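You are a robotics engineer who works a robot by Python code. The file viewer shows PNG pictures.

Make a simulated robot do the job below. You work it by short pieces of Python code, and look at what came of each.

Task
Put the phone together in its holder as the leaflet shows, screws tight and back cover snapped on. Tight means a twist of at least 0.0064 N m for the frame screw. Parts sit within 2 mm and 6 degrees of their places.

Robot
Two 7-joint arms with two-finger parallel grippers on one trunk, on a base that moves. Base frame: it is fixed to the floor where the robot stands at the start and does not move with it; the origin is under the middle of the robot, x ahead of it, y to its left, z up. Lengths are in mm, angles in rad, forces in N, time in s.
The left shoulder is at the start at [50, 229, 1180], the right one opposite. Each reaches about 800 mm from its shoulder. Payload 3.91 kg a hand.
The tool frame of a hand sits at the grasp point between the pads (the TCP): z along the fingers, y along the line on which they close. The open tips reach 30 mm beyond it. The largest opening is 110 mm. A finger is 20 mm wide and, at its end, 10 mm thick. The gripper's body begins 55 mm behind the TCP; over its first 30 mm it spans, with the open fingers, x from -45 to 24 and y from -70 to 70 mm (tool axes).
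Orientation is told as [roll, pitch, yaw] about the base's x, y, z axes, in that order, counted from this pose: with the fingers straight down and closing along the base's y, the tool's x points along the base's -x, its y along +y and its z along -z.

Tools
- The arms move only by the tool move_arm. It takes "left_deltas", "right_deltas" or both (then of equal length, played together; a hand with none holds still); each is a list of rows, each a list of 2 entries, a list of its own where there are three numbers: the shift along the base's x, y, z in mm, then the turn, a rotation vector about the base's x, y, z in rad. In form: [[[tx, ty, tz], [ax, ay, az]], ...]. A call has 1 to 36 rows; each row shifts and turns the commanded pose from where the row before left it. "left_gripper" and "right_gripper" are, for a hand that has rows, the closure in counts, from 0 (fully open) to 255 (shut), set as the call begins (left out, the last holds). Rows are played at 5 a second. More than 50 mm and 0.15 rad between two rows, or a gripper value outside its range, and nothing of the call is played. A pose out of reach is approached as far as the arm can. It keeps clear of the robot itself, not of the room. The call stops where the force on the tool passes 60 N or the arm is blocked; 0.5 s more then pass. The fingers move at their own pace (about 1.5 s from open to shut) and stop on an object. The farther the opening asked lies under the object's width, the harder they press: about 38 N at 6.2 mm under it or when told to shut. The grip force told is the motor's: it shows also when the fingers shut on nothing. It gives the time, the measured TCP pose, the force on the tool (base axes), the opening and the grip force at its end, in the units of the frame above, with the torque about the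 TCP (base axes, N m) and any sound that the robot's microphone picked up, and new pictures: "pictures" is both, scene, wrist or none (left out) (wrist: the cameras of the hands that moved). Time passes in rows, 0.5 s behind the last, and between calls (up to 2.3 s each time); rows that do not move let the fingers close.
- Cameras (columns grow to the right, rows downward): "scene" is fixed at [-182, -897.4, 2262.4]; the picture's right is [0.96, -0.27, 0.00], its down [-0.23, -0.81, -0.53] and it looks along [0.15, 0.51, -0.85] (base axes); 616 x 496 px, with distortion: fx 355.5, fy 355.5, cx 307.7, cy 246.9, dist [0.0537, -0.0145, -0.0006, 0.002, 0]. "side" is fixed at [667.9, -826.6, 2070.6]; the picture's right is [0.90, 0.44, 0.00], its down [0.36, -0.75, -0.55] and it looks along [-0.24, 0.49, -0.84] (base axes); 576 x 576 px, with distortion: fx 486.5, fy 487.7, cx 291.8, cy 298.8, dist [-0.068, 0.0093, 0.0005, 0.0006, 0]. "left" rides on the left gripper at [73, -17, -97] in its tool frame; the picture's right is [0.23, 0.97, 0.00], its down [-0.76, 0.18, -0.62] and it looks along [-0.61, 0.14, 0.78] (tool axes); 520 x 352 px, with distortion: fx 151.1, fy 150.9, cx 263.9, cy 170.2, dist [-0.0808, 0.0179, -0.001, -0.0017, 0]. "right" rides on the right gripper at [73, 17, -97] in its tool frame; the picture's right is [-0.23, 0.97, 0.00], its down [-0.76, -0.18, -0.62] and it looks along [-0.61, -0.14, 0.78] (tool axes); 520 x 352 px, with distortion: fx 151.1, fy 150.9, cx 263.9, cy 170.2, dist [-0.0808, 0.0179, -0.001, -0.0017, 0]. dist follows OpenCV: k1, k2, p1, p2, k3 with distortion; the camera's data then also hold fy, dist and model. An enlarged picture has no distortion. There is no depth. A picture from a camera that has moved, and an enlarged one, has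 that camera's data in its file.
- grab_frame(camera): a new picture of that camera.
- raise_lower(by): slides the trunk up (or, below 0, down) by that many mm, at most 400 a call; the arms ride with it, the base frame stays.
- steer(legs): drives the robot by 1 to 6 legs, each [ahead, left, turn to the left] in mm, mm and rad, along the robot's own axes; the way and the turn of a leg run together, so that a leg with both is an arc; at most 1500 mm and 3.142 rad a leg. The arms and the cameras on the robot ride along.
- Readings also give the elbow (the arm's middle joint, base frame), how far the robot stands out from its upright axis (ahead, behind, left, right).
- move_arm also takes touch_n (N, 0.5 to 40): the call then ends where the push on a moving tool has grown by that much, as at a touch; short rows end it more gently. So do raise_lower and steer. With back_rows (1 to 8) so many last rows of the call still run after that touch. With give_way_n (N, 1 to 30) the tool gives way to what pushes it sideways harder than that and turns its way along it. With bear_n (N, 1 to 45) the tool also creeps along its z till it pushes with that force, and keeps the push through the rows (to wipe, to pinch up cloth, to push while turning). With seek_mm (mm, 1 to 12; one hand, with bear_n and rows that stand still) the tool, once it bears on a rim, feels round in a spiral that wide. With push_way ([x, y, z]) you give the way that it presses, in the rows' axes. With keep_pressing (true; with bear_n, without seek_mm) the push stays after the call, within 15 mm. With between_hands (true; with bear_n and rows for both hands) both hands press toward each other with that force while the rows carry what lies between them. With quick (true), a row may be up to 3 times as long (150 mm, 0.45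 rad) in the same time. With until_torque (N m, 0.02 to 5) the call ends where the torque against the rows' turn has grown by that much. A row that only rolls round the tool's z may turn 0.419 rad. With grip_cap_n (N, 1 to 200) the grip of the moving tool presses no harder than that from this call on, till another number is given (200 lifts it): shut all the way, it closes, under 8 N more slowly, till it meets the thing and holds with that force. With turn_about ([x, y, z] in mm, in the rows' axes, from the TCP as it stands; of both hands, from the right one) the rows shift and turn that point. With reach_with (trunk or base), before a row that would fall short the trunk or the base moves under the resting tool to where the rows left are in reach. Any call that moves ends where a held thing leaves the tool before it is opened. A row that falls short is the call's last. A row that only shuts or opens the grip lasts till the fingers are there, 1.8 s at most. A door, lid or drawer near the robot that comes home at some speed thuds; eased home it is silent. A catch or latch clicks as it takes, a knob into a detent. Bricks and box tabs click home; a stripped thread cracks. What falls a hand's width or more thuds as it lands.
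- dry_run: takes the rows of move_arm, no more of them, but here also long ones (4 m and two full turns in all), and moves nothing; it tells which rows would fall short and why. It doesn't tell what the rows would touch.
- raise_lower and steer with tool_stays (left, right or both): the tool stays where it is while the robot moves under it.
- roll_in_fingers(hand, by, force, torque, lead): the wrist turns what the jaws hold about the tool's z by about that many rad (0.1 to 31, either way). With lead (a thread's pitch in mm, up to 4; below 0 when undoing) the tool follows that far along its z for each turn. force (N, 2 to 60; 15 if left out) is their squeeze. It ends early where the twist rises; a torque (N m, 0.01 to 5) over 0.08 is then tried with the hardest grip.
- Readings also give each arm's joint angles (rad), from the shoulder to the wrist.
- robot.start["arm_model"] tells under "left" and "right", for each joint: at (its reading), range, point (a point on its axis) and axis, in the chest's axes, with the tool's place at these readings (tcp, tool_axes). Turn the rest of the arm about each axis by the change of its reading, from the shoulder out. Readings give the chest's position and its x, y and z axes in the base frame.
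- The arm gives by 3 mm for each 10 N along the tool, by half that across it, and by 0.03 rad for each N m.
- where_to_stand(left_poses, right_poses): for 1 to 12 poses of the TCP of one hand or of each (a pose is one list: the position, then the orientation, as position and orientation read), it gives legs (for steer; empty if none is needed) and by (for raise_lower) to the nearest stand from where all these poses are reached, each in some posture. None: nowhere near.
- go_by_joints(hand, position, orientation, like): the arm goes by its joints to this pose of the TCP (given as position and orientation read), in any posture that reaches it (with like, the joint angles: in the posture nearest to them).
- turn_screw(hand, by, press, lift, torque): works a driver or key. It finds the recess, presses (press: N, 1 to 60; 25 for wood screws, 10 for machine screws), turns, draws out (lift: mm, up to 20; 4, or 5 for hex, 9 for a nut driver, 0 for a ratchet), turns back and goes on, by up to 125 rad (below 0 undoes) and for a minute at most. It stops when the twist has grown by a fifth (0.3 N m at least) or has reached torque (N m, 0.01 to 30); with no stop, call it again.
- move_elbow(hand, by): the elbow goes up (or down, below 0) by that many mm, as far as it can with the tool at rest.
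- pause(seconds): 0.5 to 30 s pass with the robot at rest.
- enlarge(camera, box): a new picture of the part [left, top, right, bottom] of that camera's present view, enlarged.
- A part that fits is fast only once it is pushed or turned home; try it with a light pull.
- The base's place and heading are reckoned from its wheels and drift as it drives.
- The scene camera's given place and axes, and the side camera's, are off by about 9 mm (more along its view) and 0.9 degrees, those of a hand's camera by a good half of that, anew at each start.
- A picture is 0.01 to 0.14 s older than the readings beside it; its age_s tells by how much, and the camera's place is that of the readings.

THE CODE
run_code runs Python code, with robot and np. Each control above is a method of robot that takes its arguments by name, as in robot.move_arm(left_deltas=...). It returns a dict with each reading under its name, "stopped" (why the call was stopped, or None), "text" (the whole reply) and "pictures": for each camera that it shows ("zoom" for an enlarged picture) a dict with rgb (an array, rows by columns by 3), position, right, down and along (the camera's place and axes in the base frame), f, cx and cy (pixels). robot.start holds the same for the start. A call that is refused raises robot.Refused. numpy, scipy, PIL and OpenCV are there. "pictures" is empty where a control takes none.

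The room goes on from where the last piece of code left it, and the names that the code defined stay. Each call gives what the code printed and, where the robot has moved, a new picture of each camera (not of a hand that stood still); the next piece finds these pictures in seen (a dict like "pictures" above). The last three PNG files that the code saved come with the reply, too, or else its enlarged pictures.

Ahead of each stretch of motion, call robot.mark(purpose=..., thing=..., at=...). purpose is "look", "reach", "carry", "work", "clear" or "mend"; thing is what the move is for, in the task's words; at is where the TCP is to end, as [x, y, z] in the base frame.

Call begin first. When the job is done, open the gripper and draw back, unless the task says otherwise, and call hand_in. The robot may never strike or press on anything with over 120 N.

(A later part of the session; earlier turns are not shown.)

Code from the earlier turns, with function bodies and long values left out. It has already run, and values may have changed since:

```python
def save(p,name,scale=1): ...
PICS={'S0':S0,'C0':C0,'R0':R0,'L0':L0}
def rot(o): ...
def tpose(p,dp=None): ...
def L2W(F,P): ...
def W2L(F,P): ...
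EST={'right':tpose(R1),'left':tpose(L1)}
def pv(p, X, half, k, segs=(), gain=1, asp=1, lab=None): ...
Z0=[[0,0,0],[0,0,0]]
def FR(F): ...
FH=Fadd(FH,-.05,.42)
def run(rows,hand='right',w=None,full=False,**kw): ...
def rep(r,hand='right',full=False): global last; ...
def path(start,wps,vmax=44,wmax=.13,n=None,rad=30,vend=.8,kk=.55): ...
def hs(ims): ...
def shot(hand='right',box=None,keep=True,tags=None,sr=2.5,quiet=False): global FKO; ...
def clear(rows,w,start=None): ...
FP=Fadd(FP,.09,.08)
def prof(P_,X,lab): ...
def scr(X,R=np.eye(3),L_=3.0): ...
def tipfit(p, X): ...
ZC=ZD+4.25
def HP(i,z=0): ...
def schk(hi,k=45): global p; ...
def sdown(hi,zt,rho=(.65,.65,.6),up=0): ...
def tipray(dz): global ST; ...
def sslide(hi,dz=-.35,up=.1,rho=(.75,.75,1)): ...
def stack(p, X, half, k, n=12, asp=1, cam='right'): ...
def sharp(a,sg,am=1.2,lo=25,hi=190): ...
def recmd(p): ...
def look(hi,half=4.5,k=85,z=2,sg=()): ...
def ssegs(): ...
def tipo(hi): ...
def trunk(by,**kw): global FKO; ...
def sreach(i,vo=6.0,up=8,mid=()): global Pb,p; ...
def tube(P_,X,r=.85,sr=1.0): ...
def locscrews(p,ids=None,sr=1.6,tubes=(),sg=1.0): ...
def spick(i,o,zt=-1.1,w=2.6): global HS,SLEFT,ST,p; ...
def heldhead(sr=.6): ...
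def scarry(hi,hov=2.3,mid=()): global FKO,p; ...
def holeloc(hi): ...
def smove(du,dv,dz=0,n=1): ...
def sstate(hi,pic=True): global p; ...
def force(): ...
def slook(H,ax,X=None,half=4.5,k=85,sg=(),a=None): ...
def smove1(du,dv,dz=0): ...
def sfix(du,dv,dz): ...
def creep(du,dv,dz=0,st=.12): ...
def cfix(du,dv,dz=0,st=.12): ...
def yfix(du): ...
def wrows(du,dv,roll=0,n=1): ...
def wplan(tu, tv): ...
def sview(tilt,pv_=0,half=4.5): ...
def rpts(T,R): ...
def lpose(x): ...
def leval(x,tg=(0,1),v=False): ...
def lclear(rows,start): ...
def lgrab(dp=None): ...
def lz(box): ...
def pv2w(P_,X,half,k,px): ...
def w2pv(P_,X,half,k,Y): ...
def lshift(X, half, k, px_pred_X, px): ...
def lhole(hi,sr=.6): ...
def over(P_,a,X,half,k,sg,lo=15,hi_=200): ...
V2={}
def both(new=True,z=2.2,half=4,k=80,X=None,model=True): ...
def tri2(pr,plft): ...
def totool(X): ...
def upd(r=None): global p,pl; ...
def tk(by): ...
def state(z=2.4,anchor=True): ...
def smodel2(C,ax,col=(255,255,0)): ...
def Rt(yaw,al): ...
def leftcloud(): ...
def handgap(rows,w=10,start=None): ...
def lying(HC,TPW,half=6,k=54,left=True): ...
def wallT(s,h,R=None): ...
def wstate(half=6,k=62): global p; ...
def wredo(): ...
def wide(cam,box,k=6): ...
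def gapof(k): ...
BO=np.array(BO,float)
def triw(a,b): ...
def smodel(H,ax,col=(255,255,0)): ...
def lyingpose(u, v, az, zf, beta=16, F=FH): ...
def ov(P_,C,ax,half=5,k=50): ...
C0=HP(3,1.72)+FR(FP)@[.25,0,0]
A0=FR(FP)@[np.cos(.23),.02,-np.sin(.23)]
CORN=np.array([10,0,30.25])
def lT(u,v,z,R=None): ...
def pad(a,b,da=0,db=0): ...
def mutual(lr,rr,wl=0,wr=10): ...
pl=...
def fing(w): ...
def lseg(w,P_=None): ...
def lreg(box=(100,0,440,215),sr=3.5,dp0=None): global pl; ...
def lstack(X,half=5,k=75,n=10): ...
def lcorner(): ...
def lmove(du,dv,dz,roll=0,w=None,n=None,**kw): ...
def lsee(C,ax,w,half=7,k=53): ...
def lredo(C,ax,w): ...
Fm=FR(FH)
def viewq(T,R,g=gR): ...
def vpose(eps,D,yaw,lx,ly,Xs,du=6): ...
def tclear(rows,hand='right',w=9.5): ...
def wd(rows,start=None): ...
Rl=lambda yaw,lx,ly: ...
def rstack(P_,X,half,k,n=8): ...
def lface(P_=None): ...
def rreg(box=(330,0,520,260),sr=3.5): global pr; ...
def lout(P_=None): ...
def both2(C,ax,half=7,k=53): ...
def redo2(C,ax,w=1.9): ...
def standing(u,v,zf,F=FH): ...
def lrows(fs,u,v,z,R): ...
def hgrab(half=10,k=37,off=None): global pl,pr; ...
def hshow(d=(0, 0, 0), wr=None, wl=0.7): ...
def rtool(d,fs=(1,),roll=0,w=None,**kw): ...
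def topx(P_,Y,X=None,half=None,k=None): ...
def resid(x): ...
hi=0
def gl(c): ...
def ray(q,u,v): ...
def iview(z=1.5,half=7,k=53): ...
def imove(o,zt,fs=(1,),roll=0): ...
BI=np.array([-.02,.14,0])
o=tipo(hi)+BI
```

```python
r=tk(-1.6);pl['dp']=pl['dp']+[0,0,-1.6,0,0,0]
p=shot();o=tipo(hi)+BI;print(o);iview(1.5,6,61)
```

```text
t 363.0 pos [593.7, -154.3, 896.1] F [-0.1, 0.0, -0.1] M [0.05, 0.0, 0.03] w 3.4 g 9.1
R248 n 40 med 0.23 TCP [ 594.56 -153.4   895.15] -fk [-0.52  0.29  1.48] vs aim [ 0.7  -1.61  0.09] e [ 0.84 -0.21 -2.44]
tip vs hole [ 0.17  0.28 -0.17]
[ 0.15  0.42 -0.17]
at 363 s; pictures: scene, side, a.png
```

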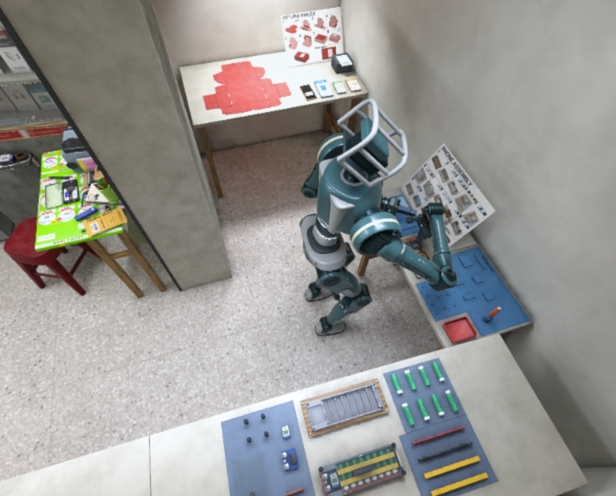

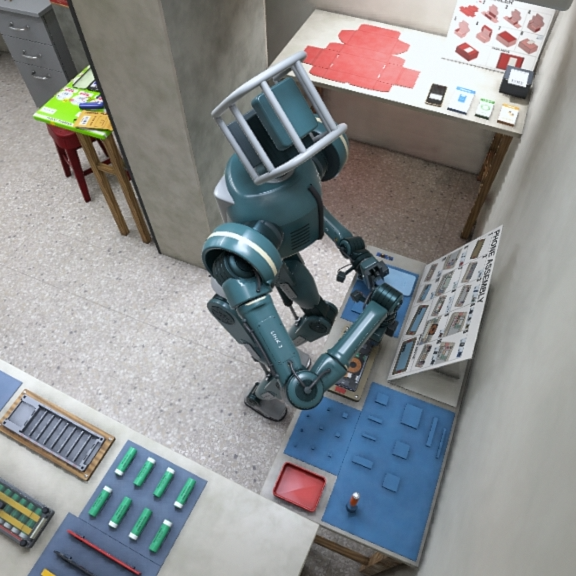

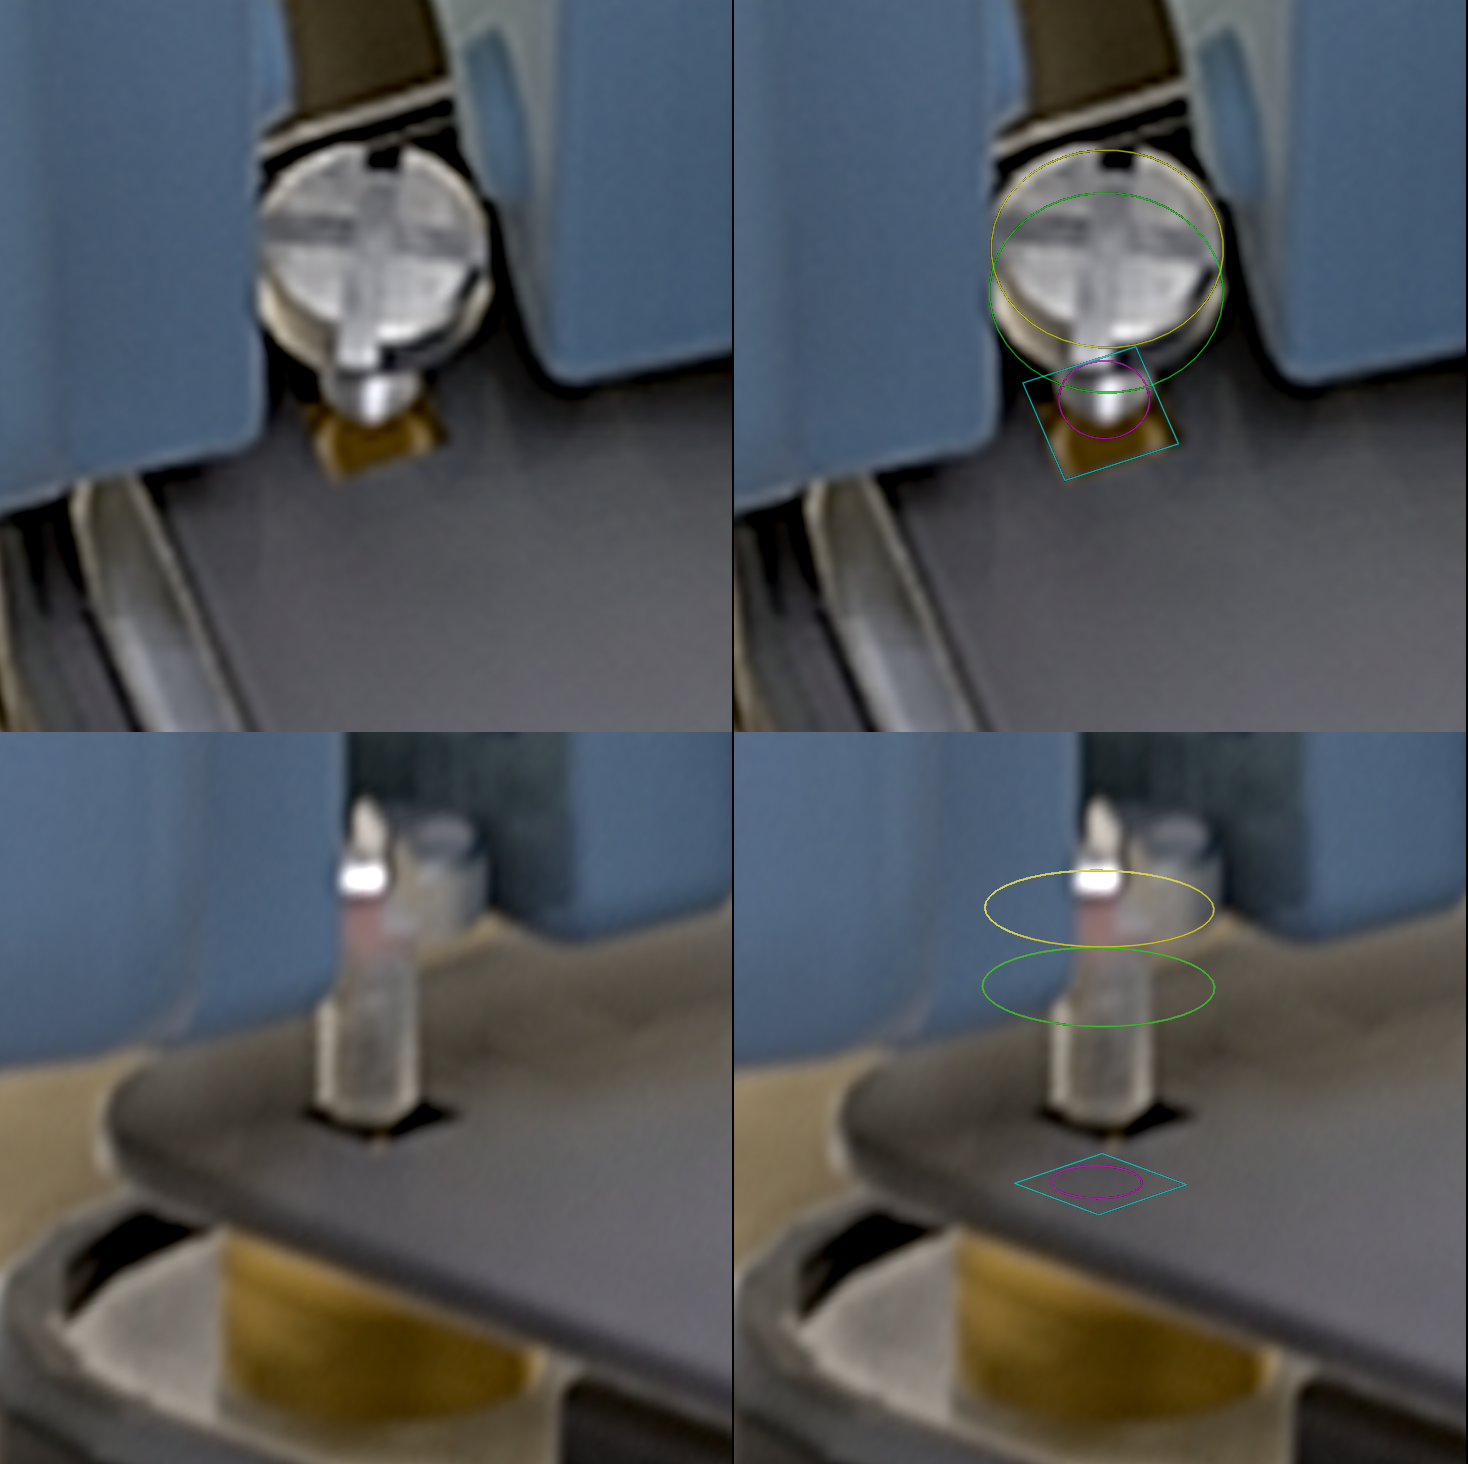

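```python
r=tk(-1.3);pl['dp']=pl['dp']+[0,0,-2.3,0,0,0]
p=shot();o=tipo(hi)+BI;print(o);iview(1.5,6,61)
```

```text
t 363.6 pos [594.4, -154.0, 895.2] F [-1.1, 0.1, 0.0] M [0.01, 0.03, 0.0] w 3.4 g 9.9
R249 n 39 med 0.25 TCP [ 594.52 -153.31  894.18] -fk [ 0.22 -0.02  1.99] vs aim [ 0.66 -1.53  0.42] e [ 0.8  -0.12 -2.12]
tip vs hole [ 0.06  0.23 -1.14]
[ 0.04  0.37 -1.14]
at 364 s; pictures: scene, side, a.png
```

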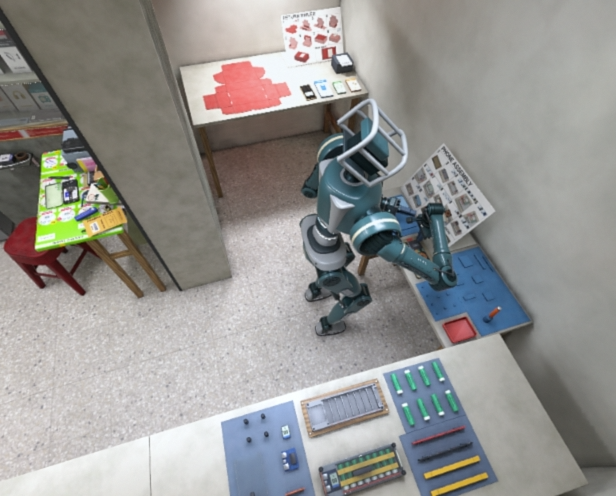

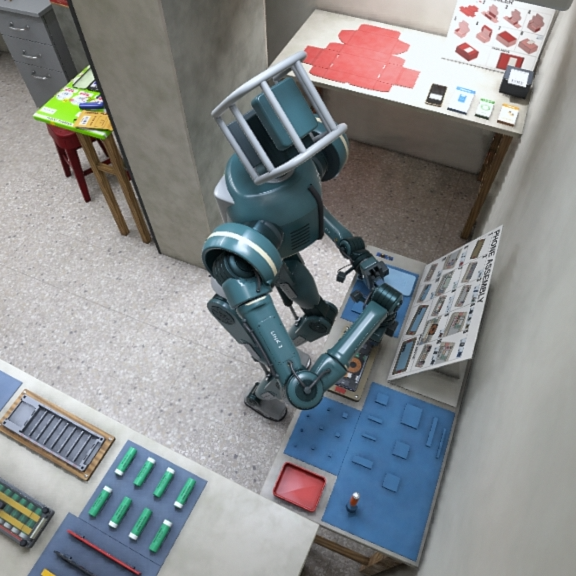

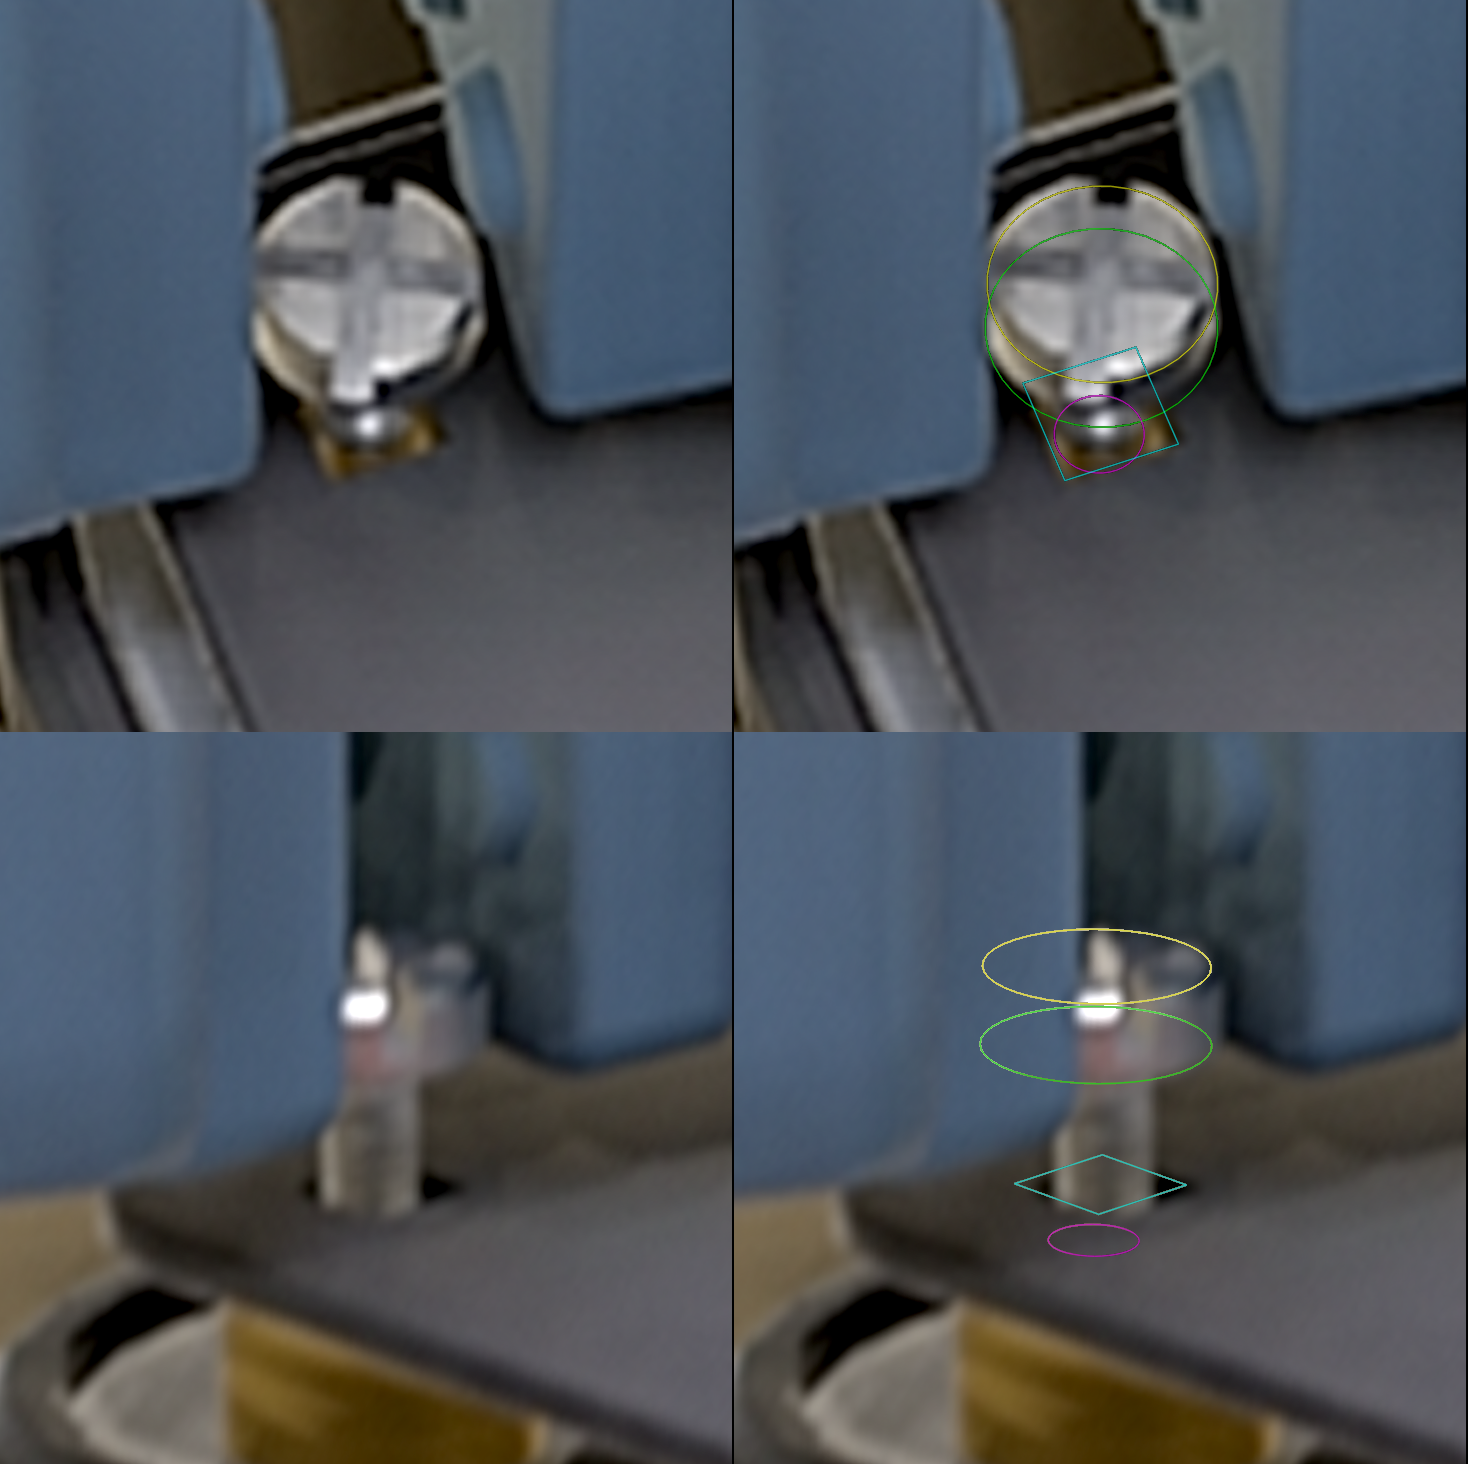

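```python
r=tk(-1.1);pl['dp']=pl['dp']+[0,0,-1.1,0,0,0]
p=shot();o=tipo(hi)+BI;print(o);iview(1.5,6,61)
```

```text
t 364.2 pos [594.2, -154.0, 895.0] F [-0.3, -0.2, -0.6] M [-0.02, -0.03, -0.01] w 2.8 g 8.5
R250 n 39 med 0.30 TCP [ 594.34 -153.35  893.92] -fk [ 0.18 -0.8  -0.82] vs aim [ 0.47 -1.56  1.26] e [ 0.61 -0.16 -1.27]
tip vs hole [ 0.08  0.06 -1.4 ]
[ 0.06  0.2  -1.4 ]
at 364 s; pictures: scene, side, a.png
```

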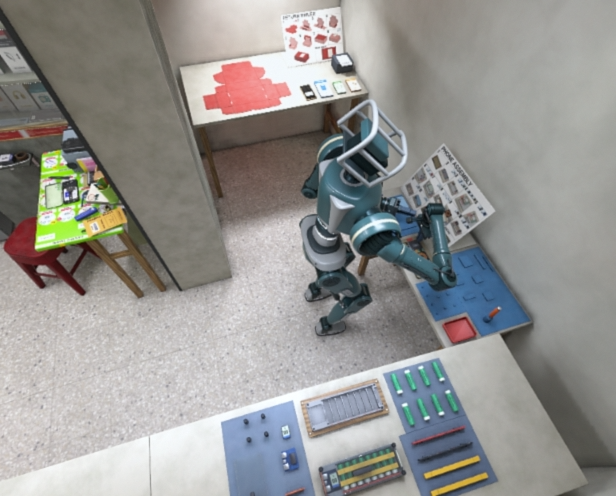

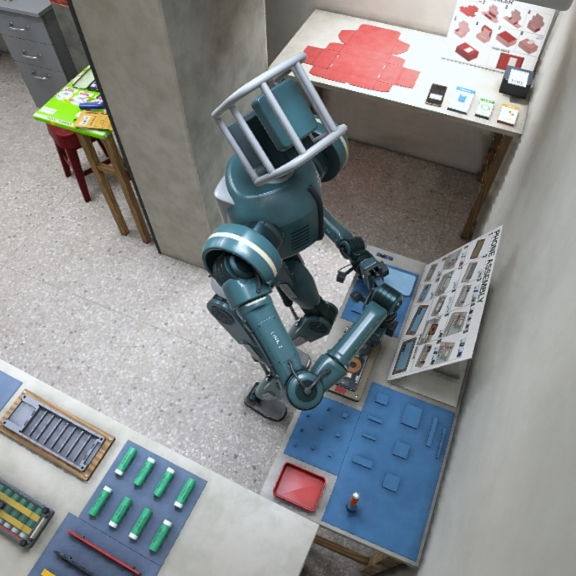

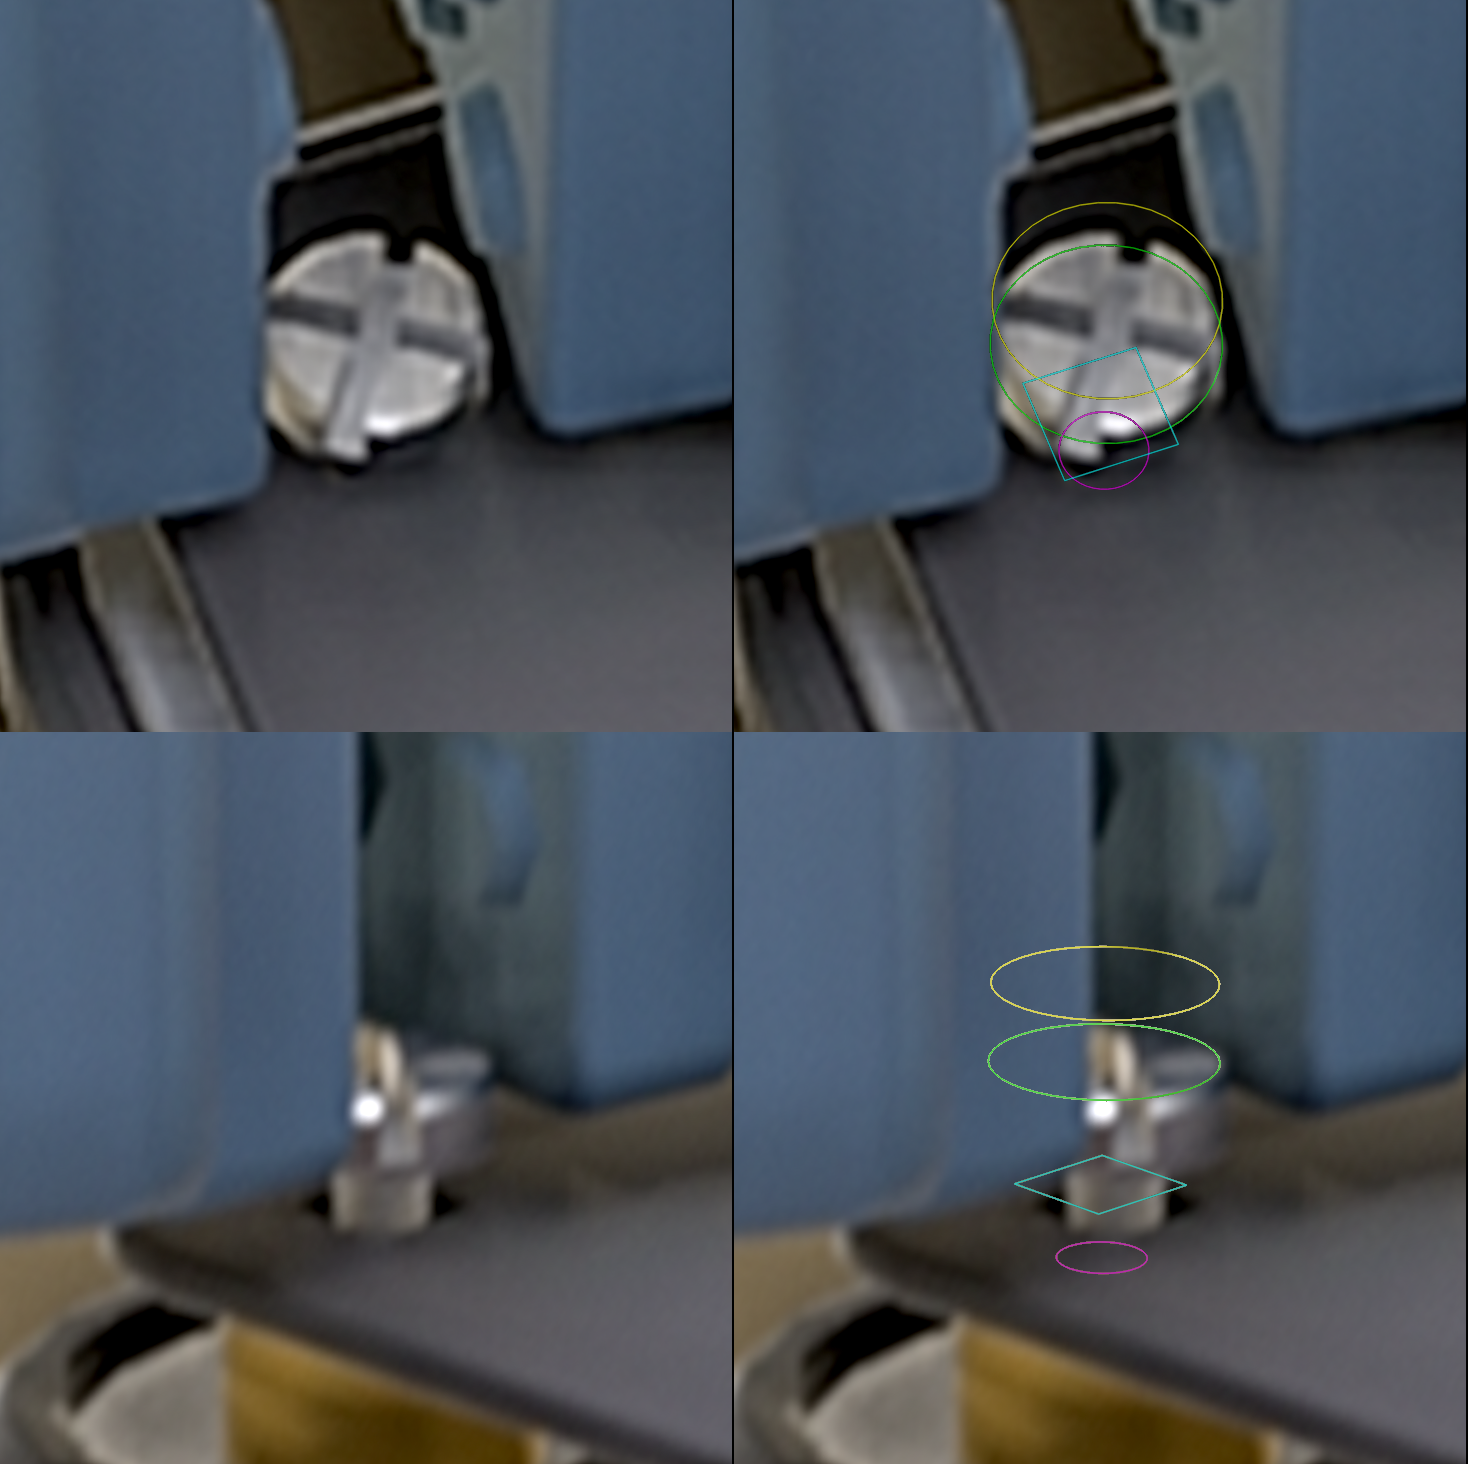

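```python
robot.mark(purpose='clear',thing='frame screw',at=(tpose(p)[0]+[0,0,12]).tolist())
r=run([Z0]*2,w=9.3)
p=shot();iview(1.5,6,61)
# the last screw, as this camera sees it from here
C0_,A0_=C0,A0;print(W2L(FP,C0),FR(FP).T@A0)
save(hs([pv(PICS[k],C0,14,26,smodel2(C0,A0),1.5) for k in (p['name'],'R236')]),'b.png')
```

```text
t 365.0 pos [592.7, -154.4, 894.1] F [-0.01, -0.53, 0.16] M [0.02, -0.02, 0.01] w 10.0 g 0.0
R251 n 36 med 0.22 TCP [ 594.32 -153.34  892.79] -fk [ 0.19 -0.26 -0.1 ] vs aim [ 0.45 -1.55  0.13] e [ 0.59 -0.14 -2.41]
[[ 58.6  -31.   863.95]] [ 0.97  0.02 -0.23]
at 365 s; pictures: scene, right, side, a.png, b.png
```

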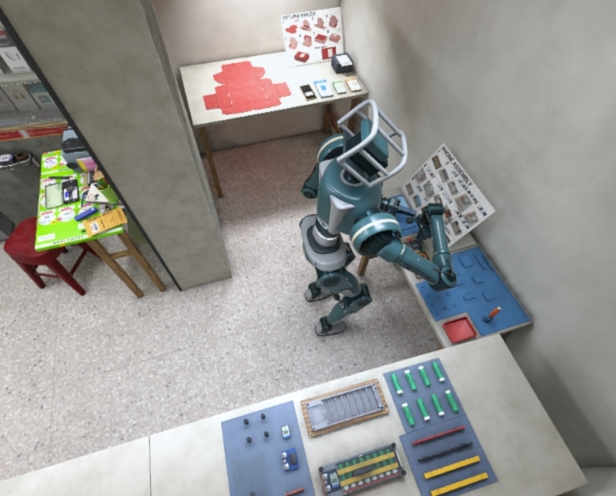

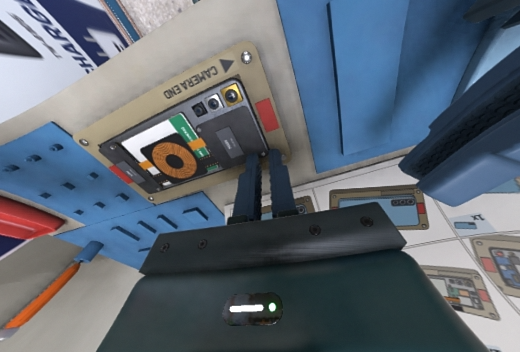

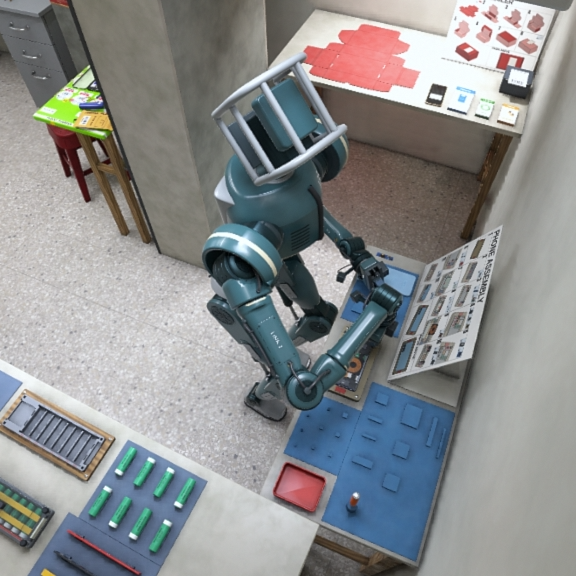

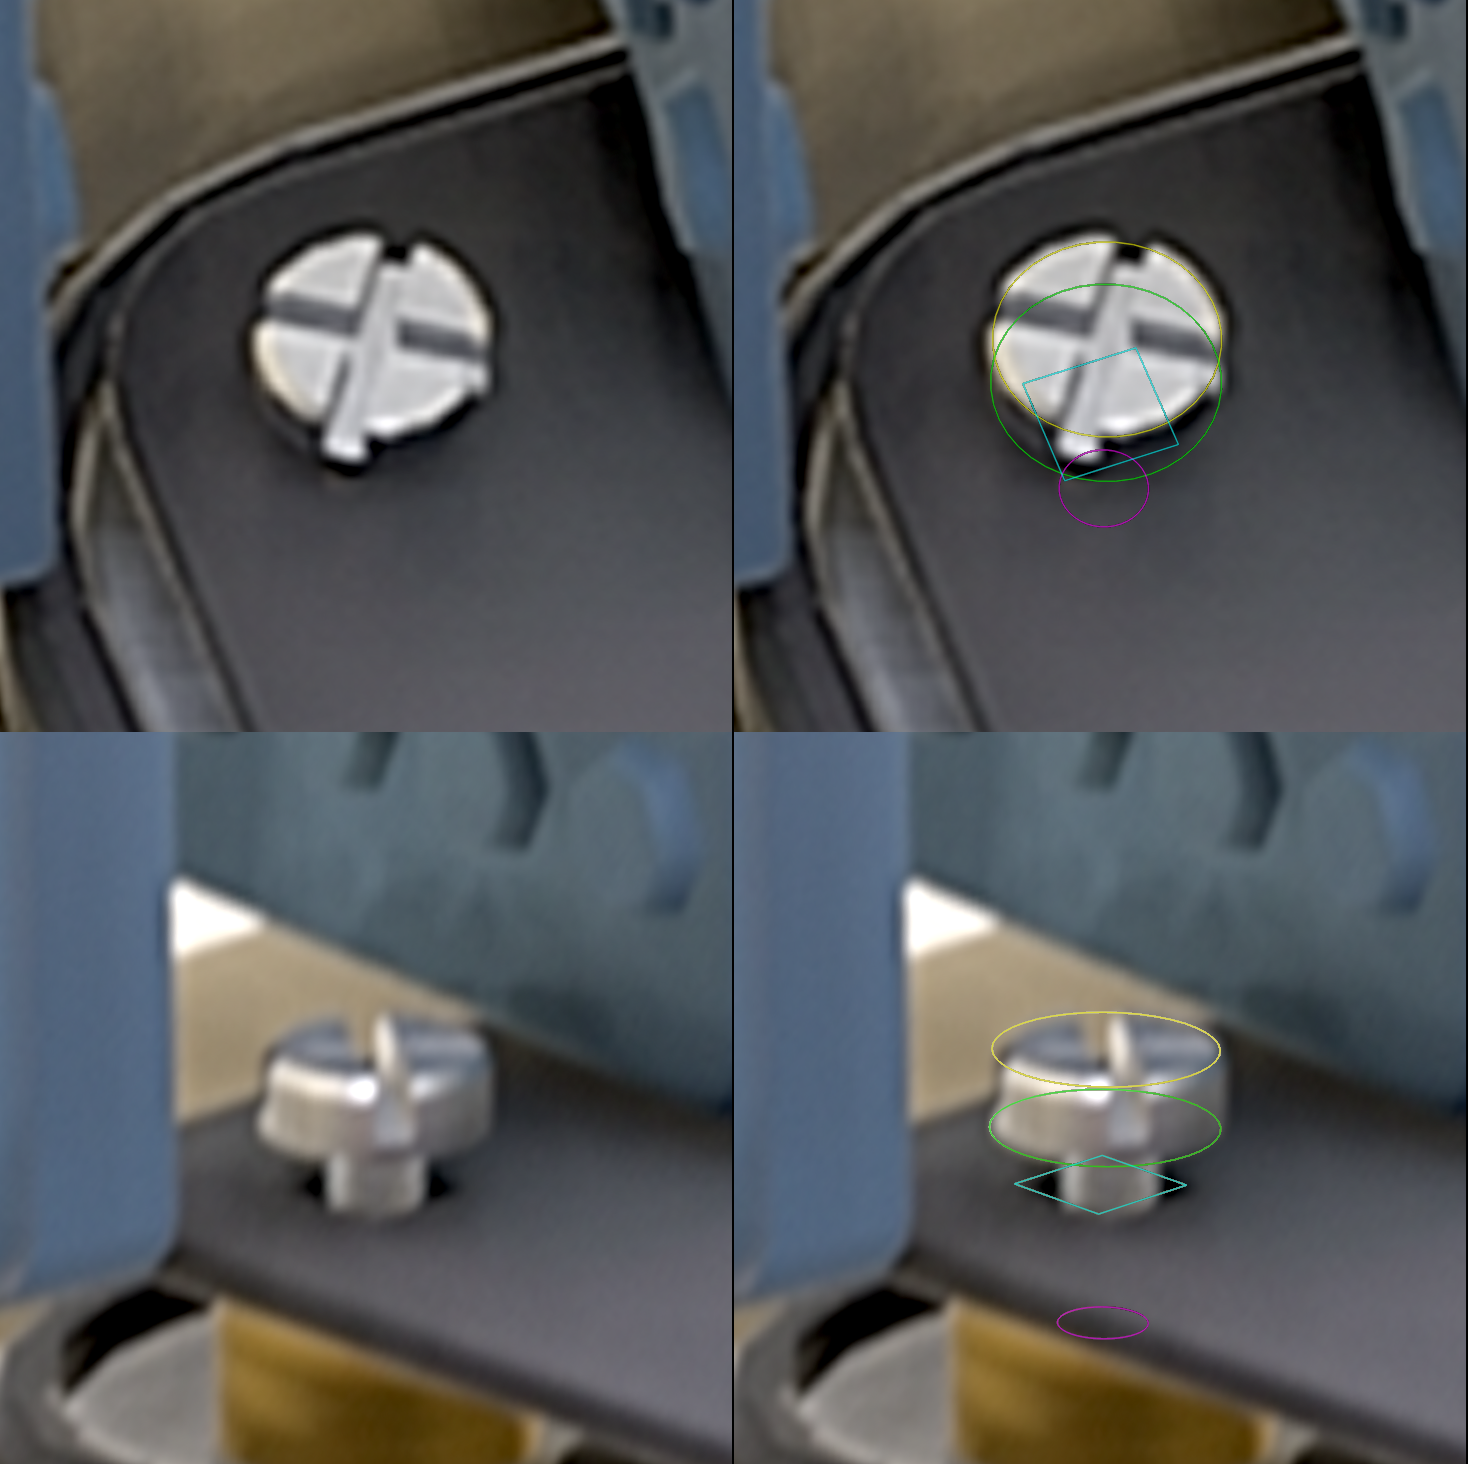

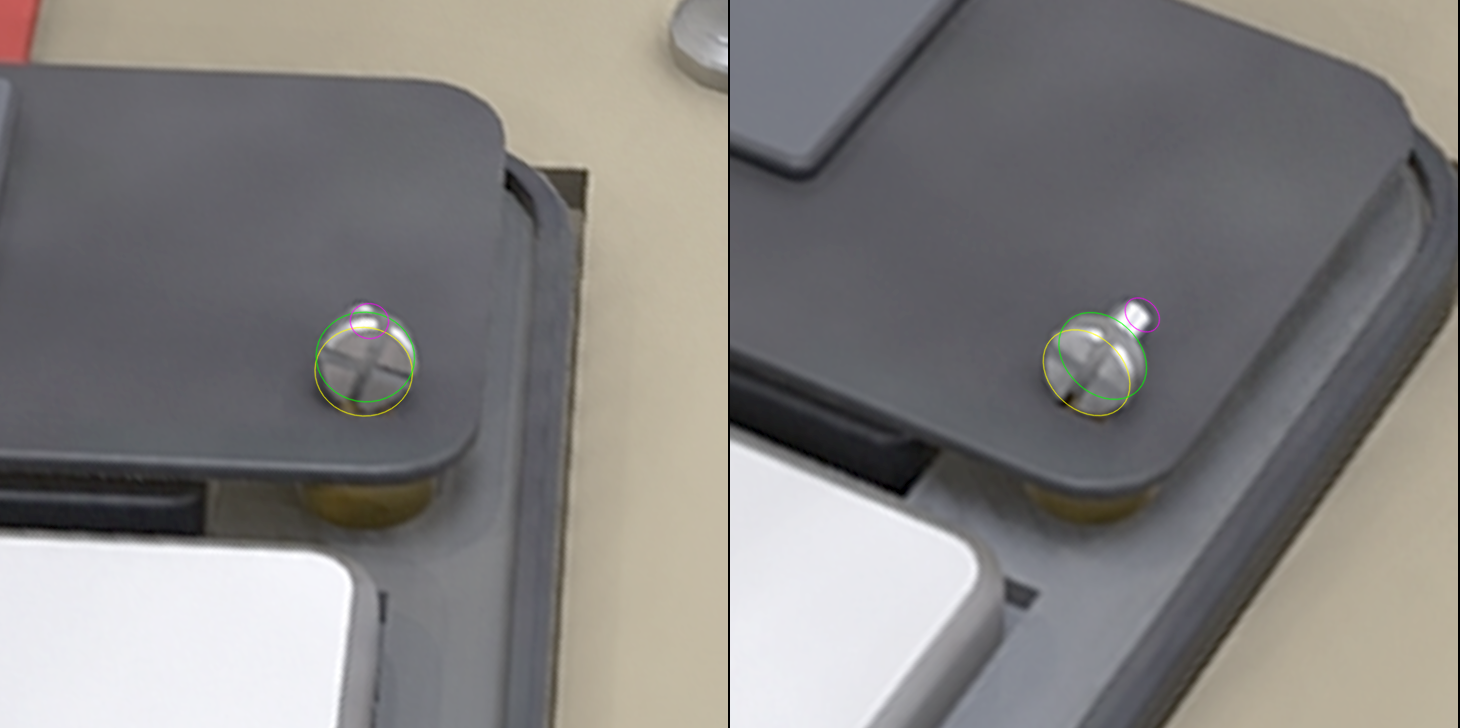

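```python
EST['left']=(np.array(last['left_position']),rot(last['left_orientation']))
RLI=Rt(272.7,14.5);print(Fm.T@RLI)
TLI=HP(3,3)-RLI@np.array([8.5,0,33]);print(TLI)
RVL=Rt(272.7,45);SV=L2W(FH,[-140,0,880])[0];TVL=SV-RVL@np.array([7.5,0,29.3])
lr=path(EST['left'],[(TVL+[0,10,25],RVL)]);print(len(lr));l2=path((TVL+[0,10,25],RVL),[(TLI+[0,0,25],RLI),(TLI,RLI)],vmax=48)
away=[[[0,-30,10],[0,0,0]]]*10
rows=lr+l2;print(len(rows));print(robot.dry_run(left_deltas=rows,right_deltas=(away+[Z0]*40)[:len(rows)])['text'])
print(last['left_joint angles'],[l for l in last['text'].split('\n') if 'allow' in l])
```

```text
[[-0.97 -0.    0.25]
 [-0.    1.    0.  ]
 [-0.25  0.   -0.97]]
[ 531.72 -290.28  899.31]
20
31
every row is in reach
[-0.339, 0.286, -0.536, 2.18, -2.803, 0.182, -2.107] ["right joints allow a turn about the tool's z of: [4.887, -1.222]"]
at 365 s; pictures: scene, side
```

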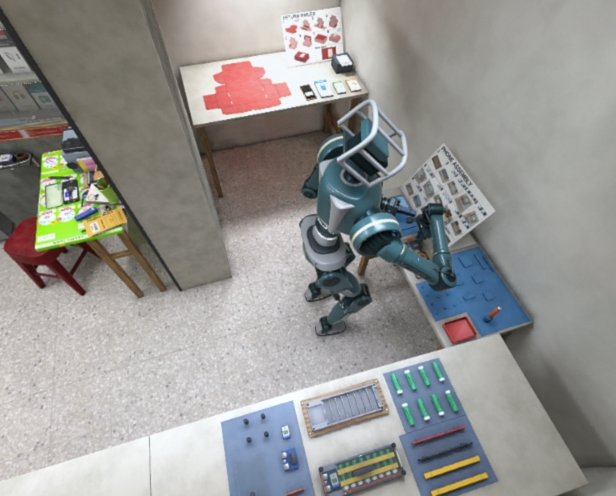

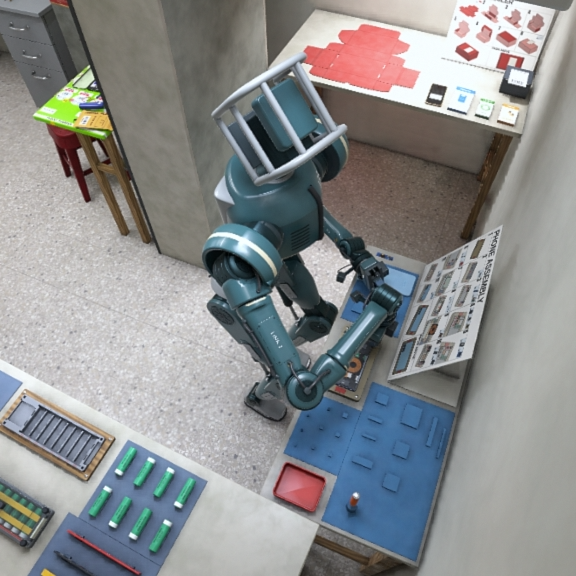

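```python
RP=Rt(-87.3,1.5);print(Fm.T@RP)
def rT(u,v,z,R): return L2W(FP,[u,v,ZC+z])[0]-R@CORN
def rcorner(): T_,R_=tpose(p);c=W2L(FP,T_+R_@CORN)[0]-[0,0,ZC];print('corner u,v,z',c);return c
EST['right']=tpose(p);Tt=rT(60.8,-31,5.5,RP)
rows=path(EST['right'],[(EST['right'][0]+[0,0,11],None),(Tt+[0,0,9],RP),(Tt,RP)],rad=8,wmax=.145)
clear(rows,9);handgap(rows);t=robot.dry_run(right_deltas=rows)['text'];print(t)
if 'every row' in t:
    robot.mark(purpose='reach',thing='frame screw',at=rT(60.6,-31,.2,RP).tolist())
    r=run(rows+[Z0],grip_cap_n=200)
    def rsee(C,ax,w=None,half=7,k=53,new=True):
        global p
        if new: p=shot();V2.update(X=C+1.5*ax+[0,0,1],half=half,k=k);V2['ra']=rstack(p,V2['X'],half,k,7)
        w=last['right_gripper_width'] if w is None else w;T_,R_=tpose(p);c=rcorner()
        sq=[(L2W(FP,[[BO[3][0]+a,BO[3][1]+b,ZC] for a,b in((-1,-1),(1,-1),(1,1),(-1,1),(-1,-1))]),(0,255,255))]
        save(over(p,V2['ra'],V2['X'],V2['half'],V2['k'],smodel2(C,ax)+lseg(w,p)+sq,12,200),'a.png');print('head in tool',R_.T@(C-T_),'axis',R_.T@ax);return c
    c=rsee(C0,A0)
```

```text
[[-1.   -0.    0.03]
 [-0.    1.    0.  ]
 [-0.03  0.   -1.  ]]
16 rows; clearance {'leaflet': (59.8, 0), 'wall': (216.8, 0), 'driver': (265.0, 15), 'table': (21.6, 0)}
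gap to left arm [44. 50. 59. 71. 86. 91. 98. 99. 99. 99. 99. 99. 99. 99. 99. 99.]
every row is in reach
t 368.6 pos [532.2, -302.4, 898.7] F [-0.3, -0.4, 0.2] M [-0.02, -0.06, 0.01] w 10.0 g 0.0
R252 n 6 med 0.19 TCP [ 532.78 -301.77  898.18] -fk [0.33 0.57 0.25] vs aim [ 0.51  0.18 -0.05] e [ 1.1   0.04 -2.46]
corner u,v,z [ 60.54 -30.46   5.48]
head in tool [12.02 -0.55 33.96] axis [-0.97  0.02  0.25]
at 369 s; pictures: scene, right, side, a.png
```

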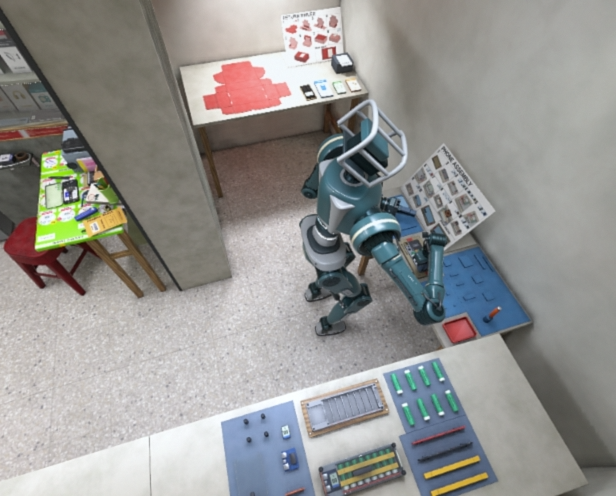

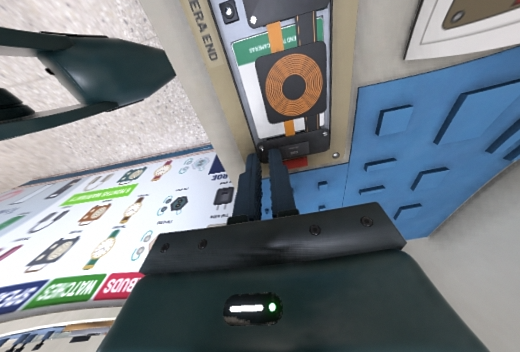

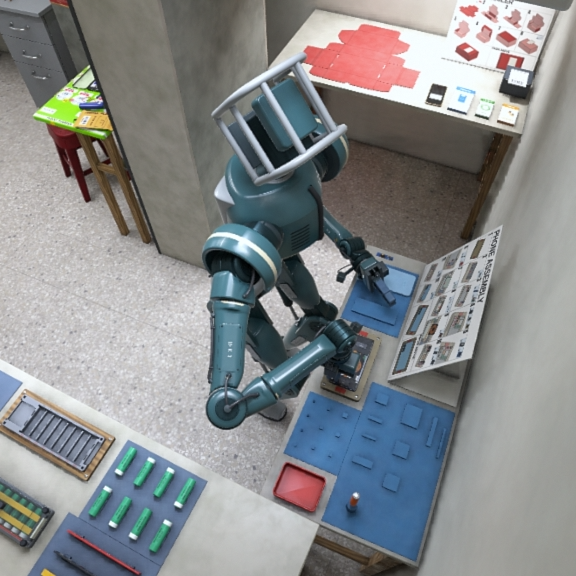

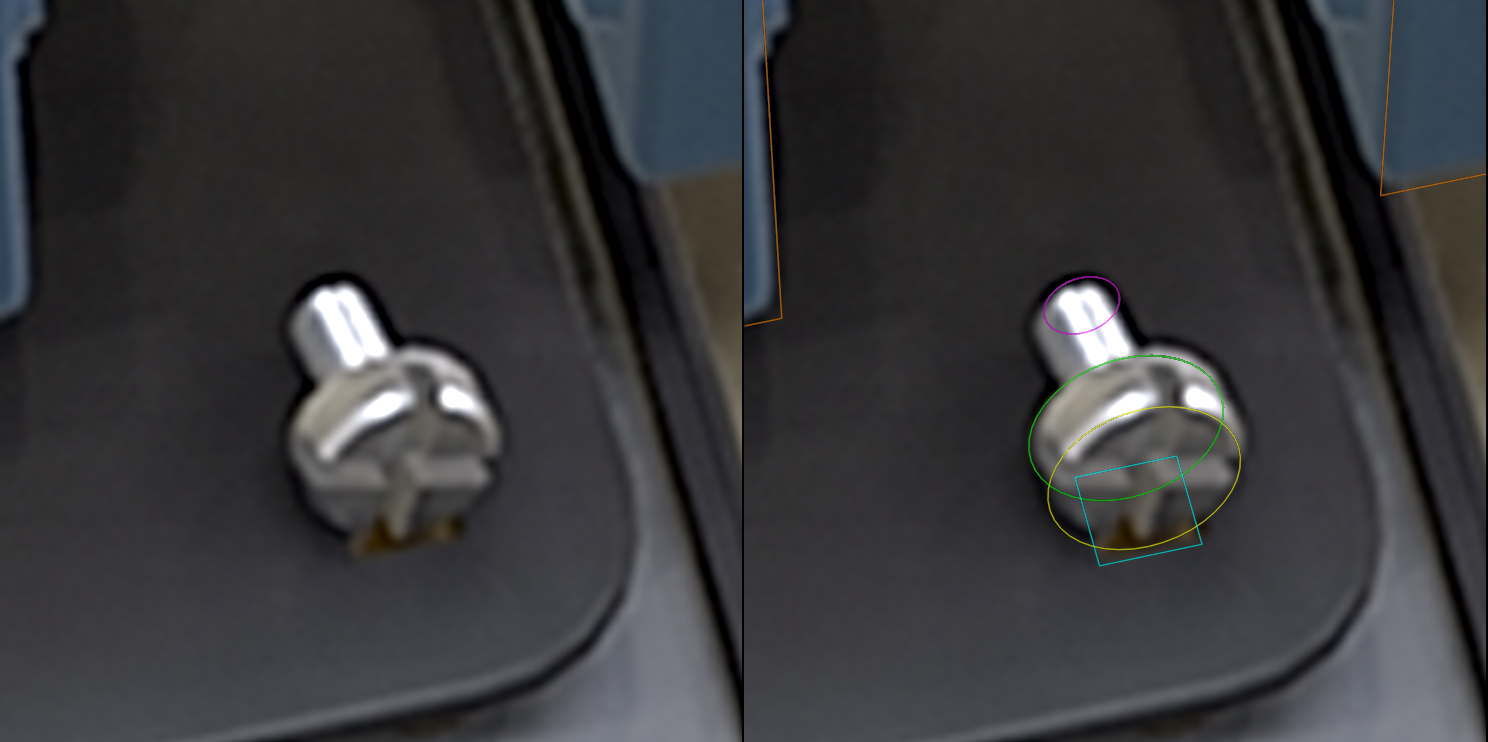

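```python
r=run([[[0,0,0],[0,0,.047]],Z0,Z0],w=6)
r=tk(-3.8)
C0,A0=lyingpose(58.72,-31.08,5,ZC-.2,beta=13,F=FP);print(W2L(FP,C0)[0]-[0,0,ZC])
c=rsee(C0,A0)
```

```text
t 369.3 pos [532.0, -302.6, 898.7] F [0.15, -0.06, -0.21] M [0.04, 0.03, -0.01] w 5.3 g 0.0
t 370.1 pos [532.1, -302.6, 895.0] F [0.1, 0.4, 0.0] M [-0.02, 0.05, 0.0] w 5.3 g 0.0
[ 58.72 -31.08   1.8 ]
R253 n 6 med 0.25 TCP [ 532.28 -302.1   894.46] -fk [ 0.17  0.05 -0.05] vs aim [ 0.01 -0.14  0.04] e [ 0.6  -0.28 -2.38]
corner u,v,z [ 61.   -31.45   1.72]
head in tool [12.26  0.47 30.1 ] axis [-0.97  0.04  0.25]
at 370 s; pictures: scene, right, left, side, a.png
```

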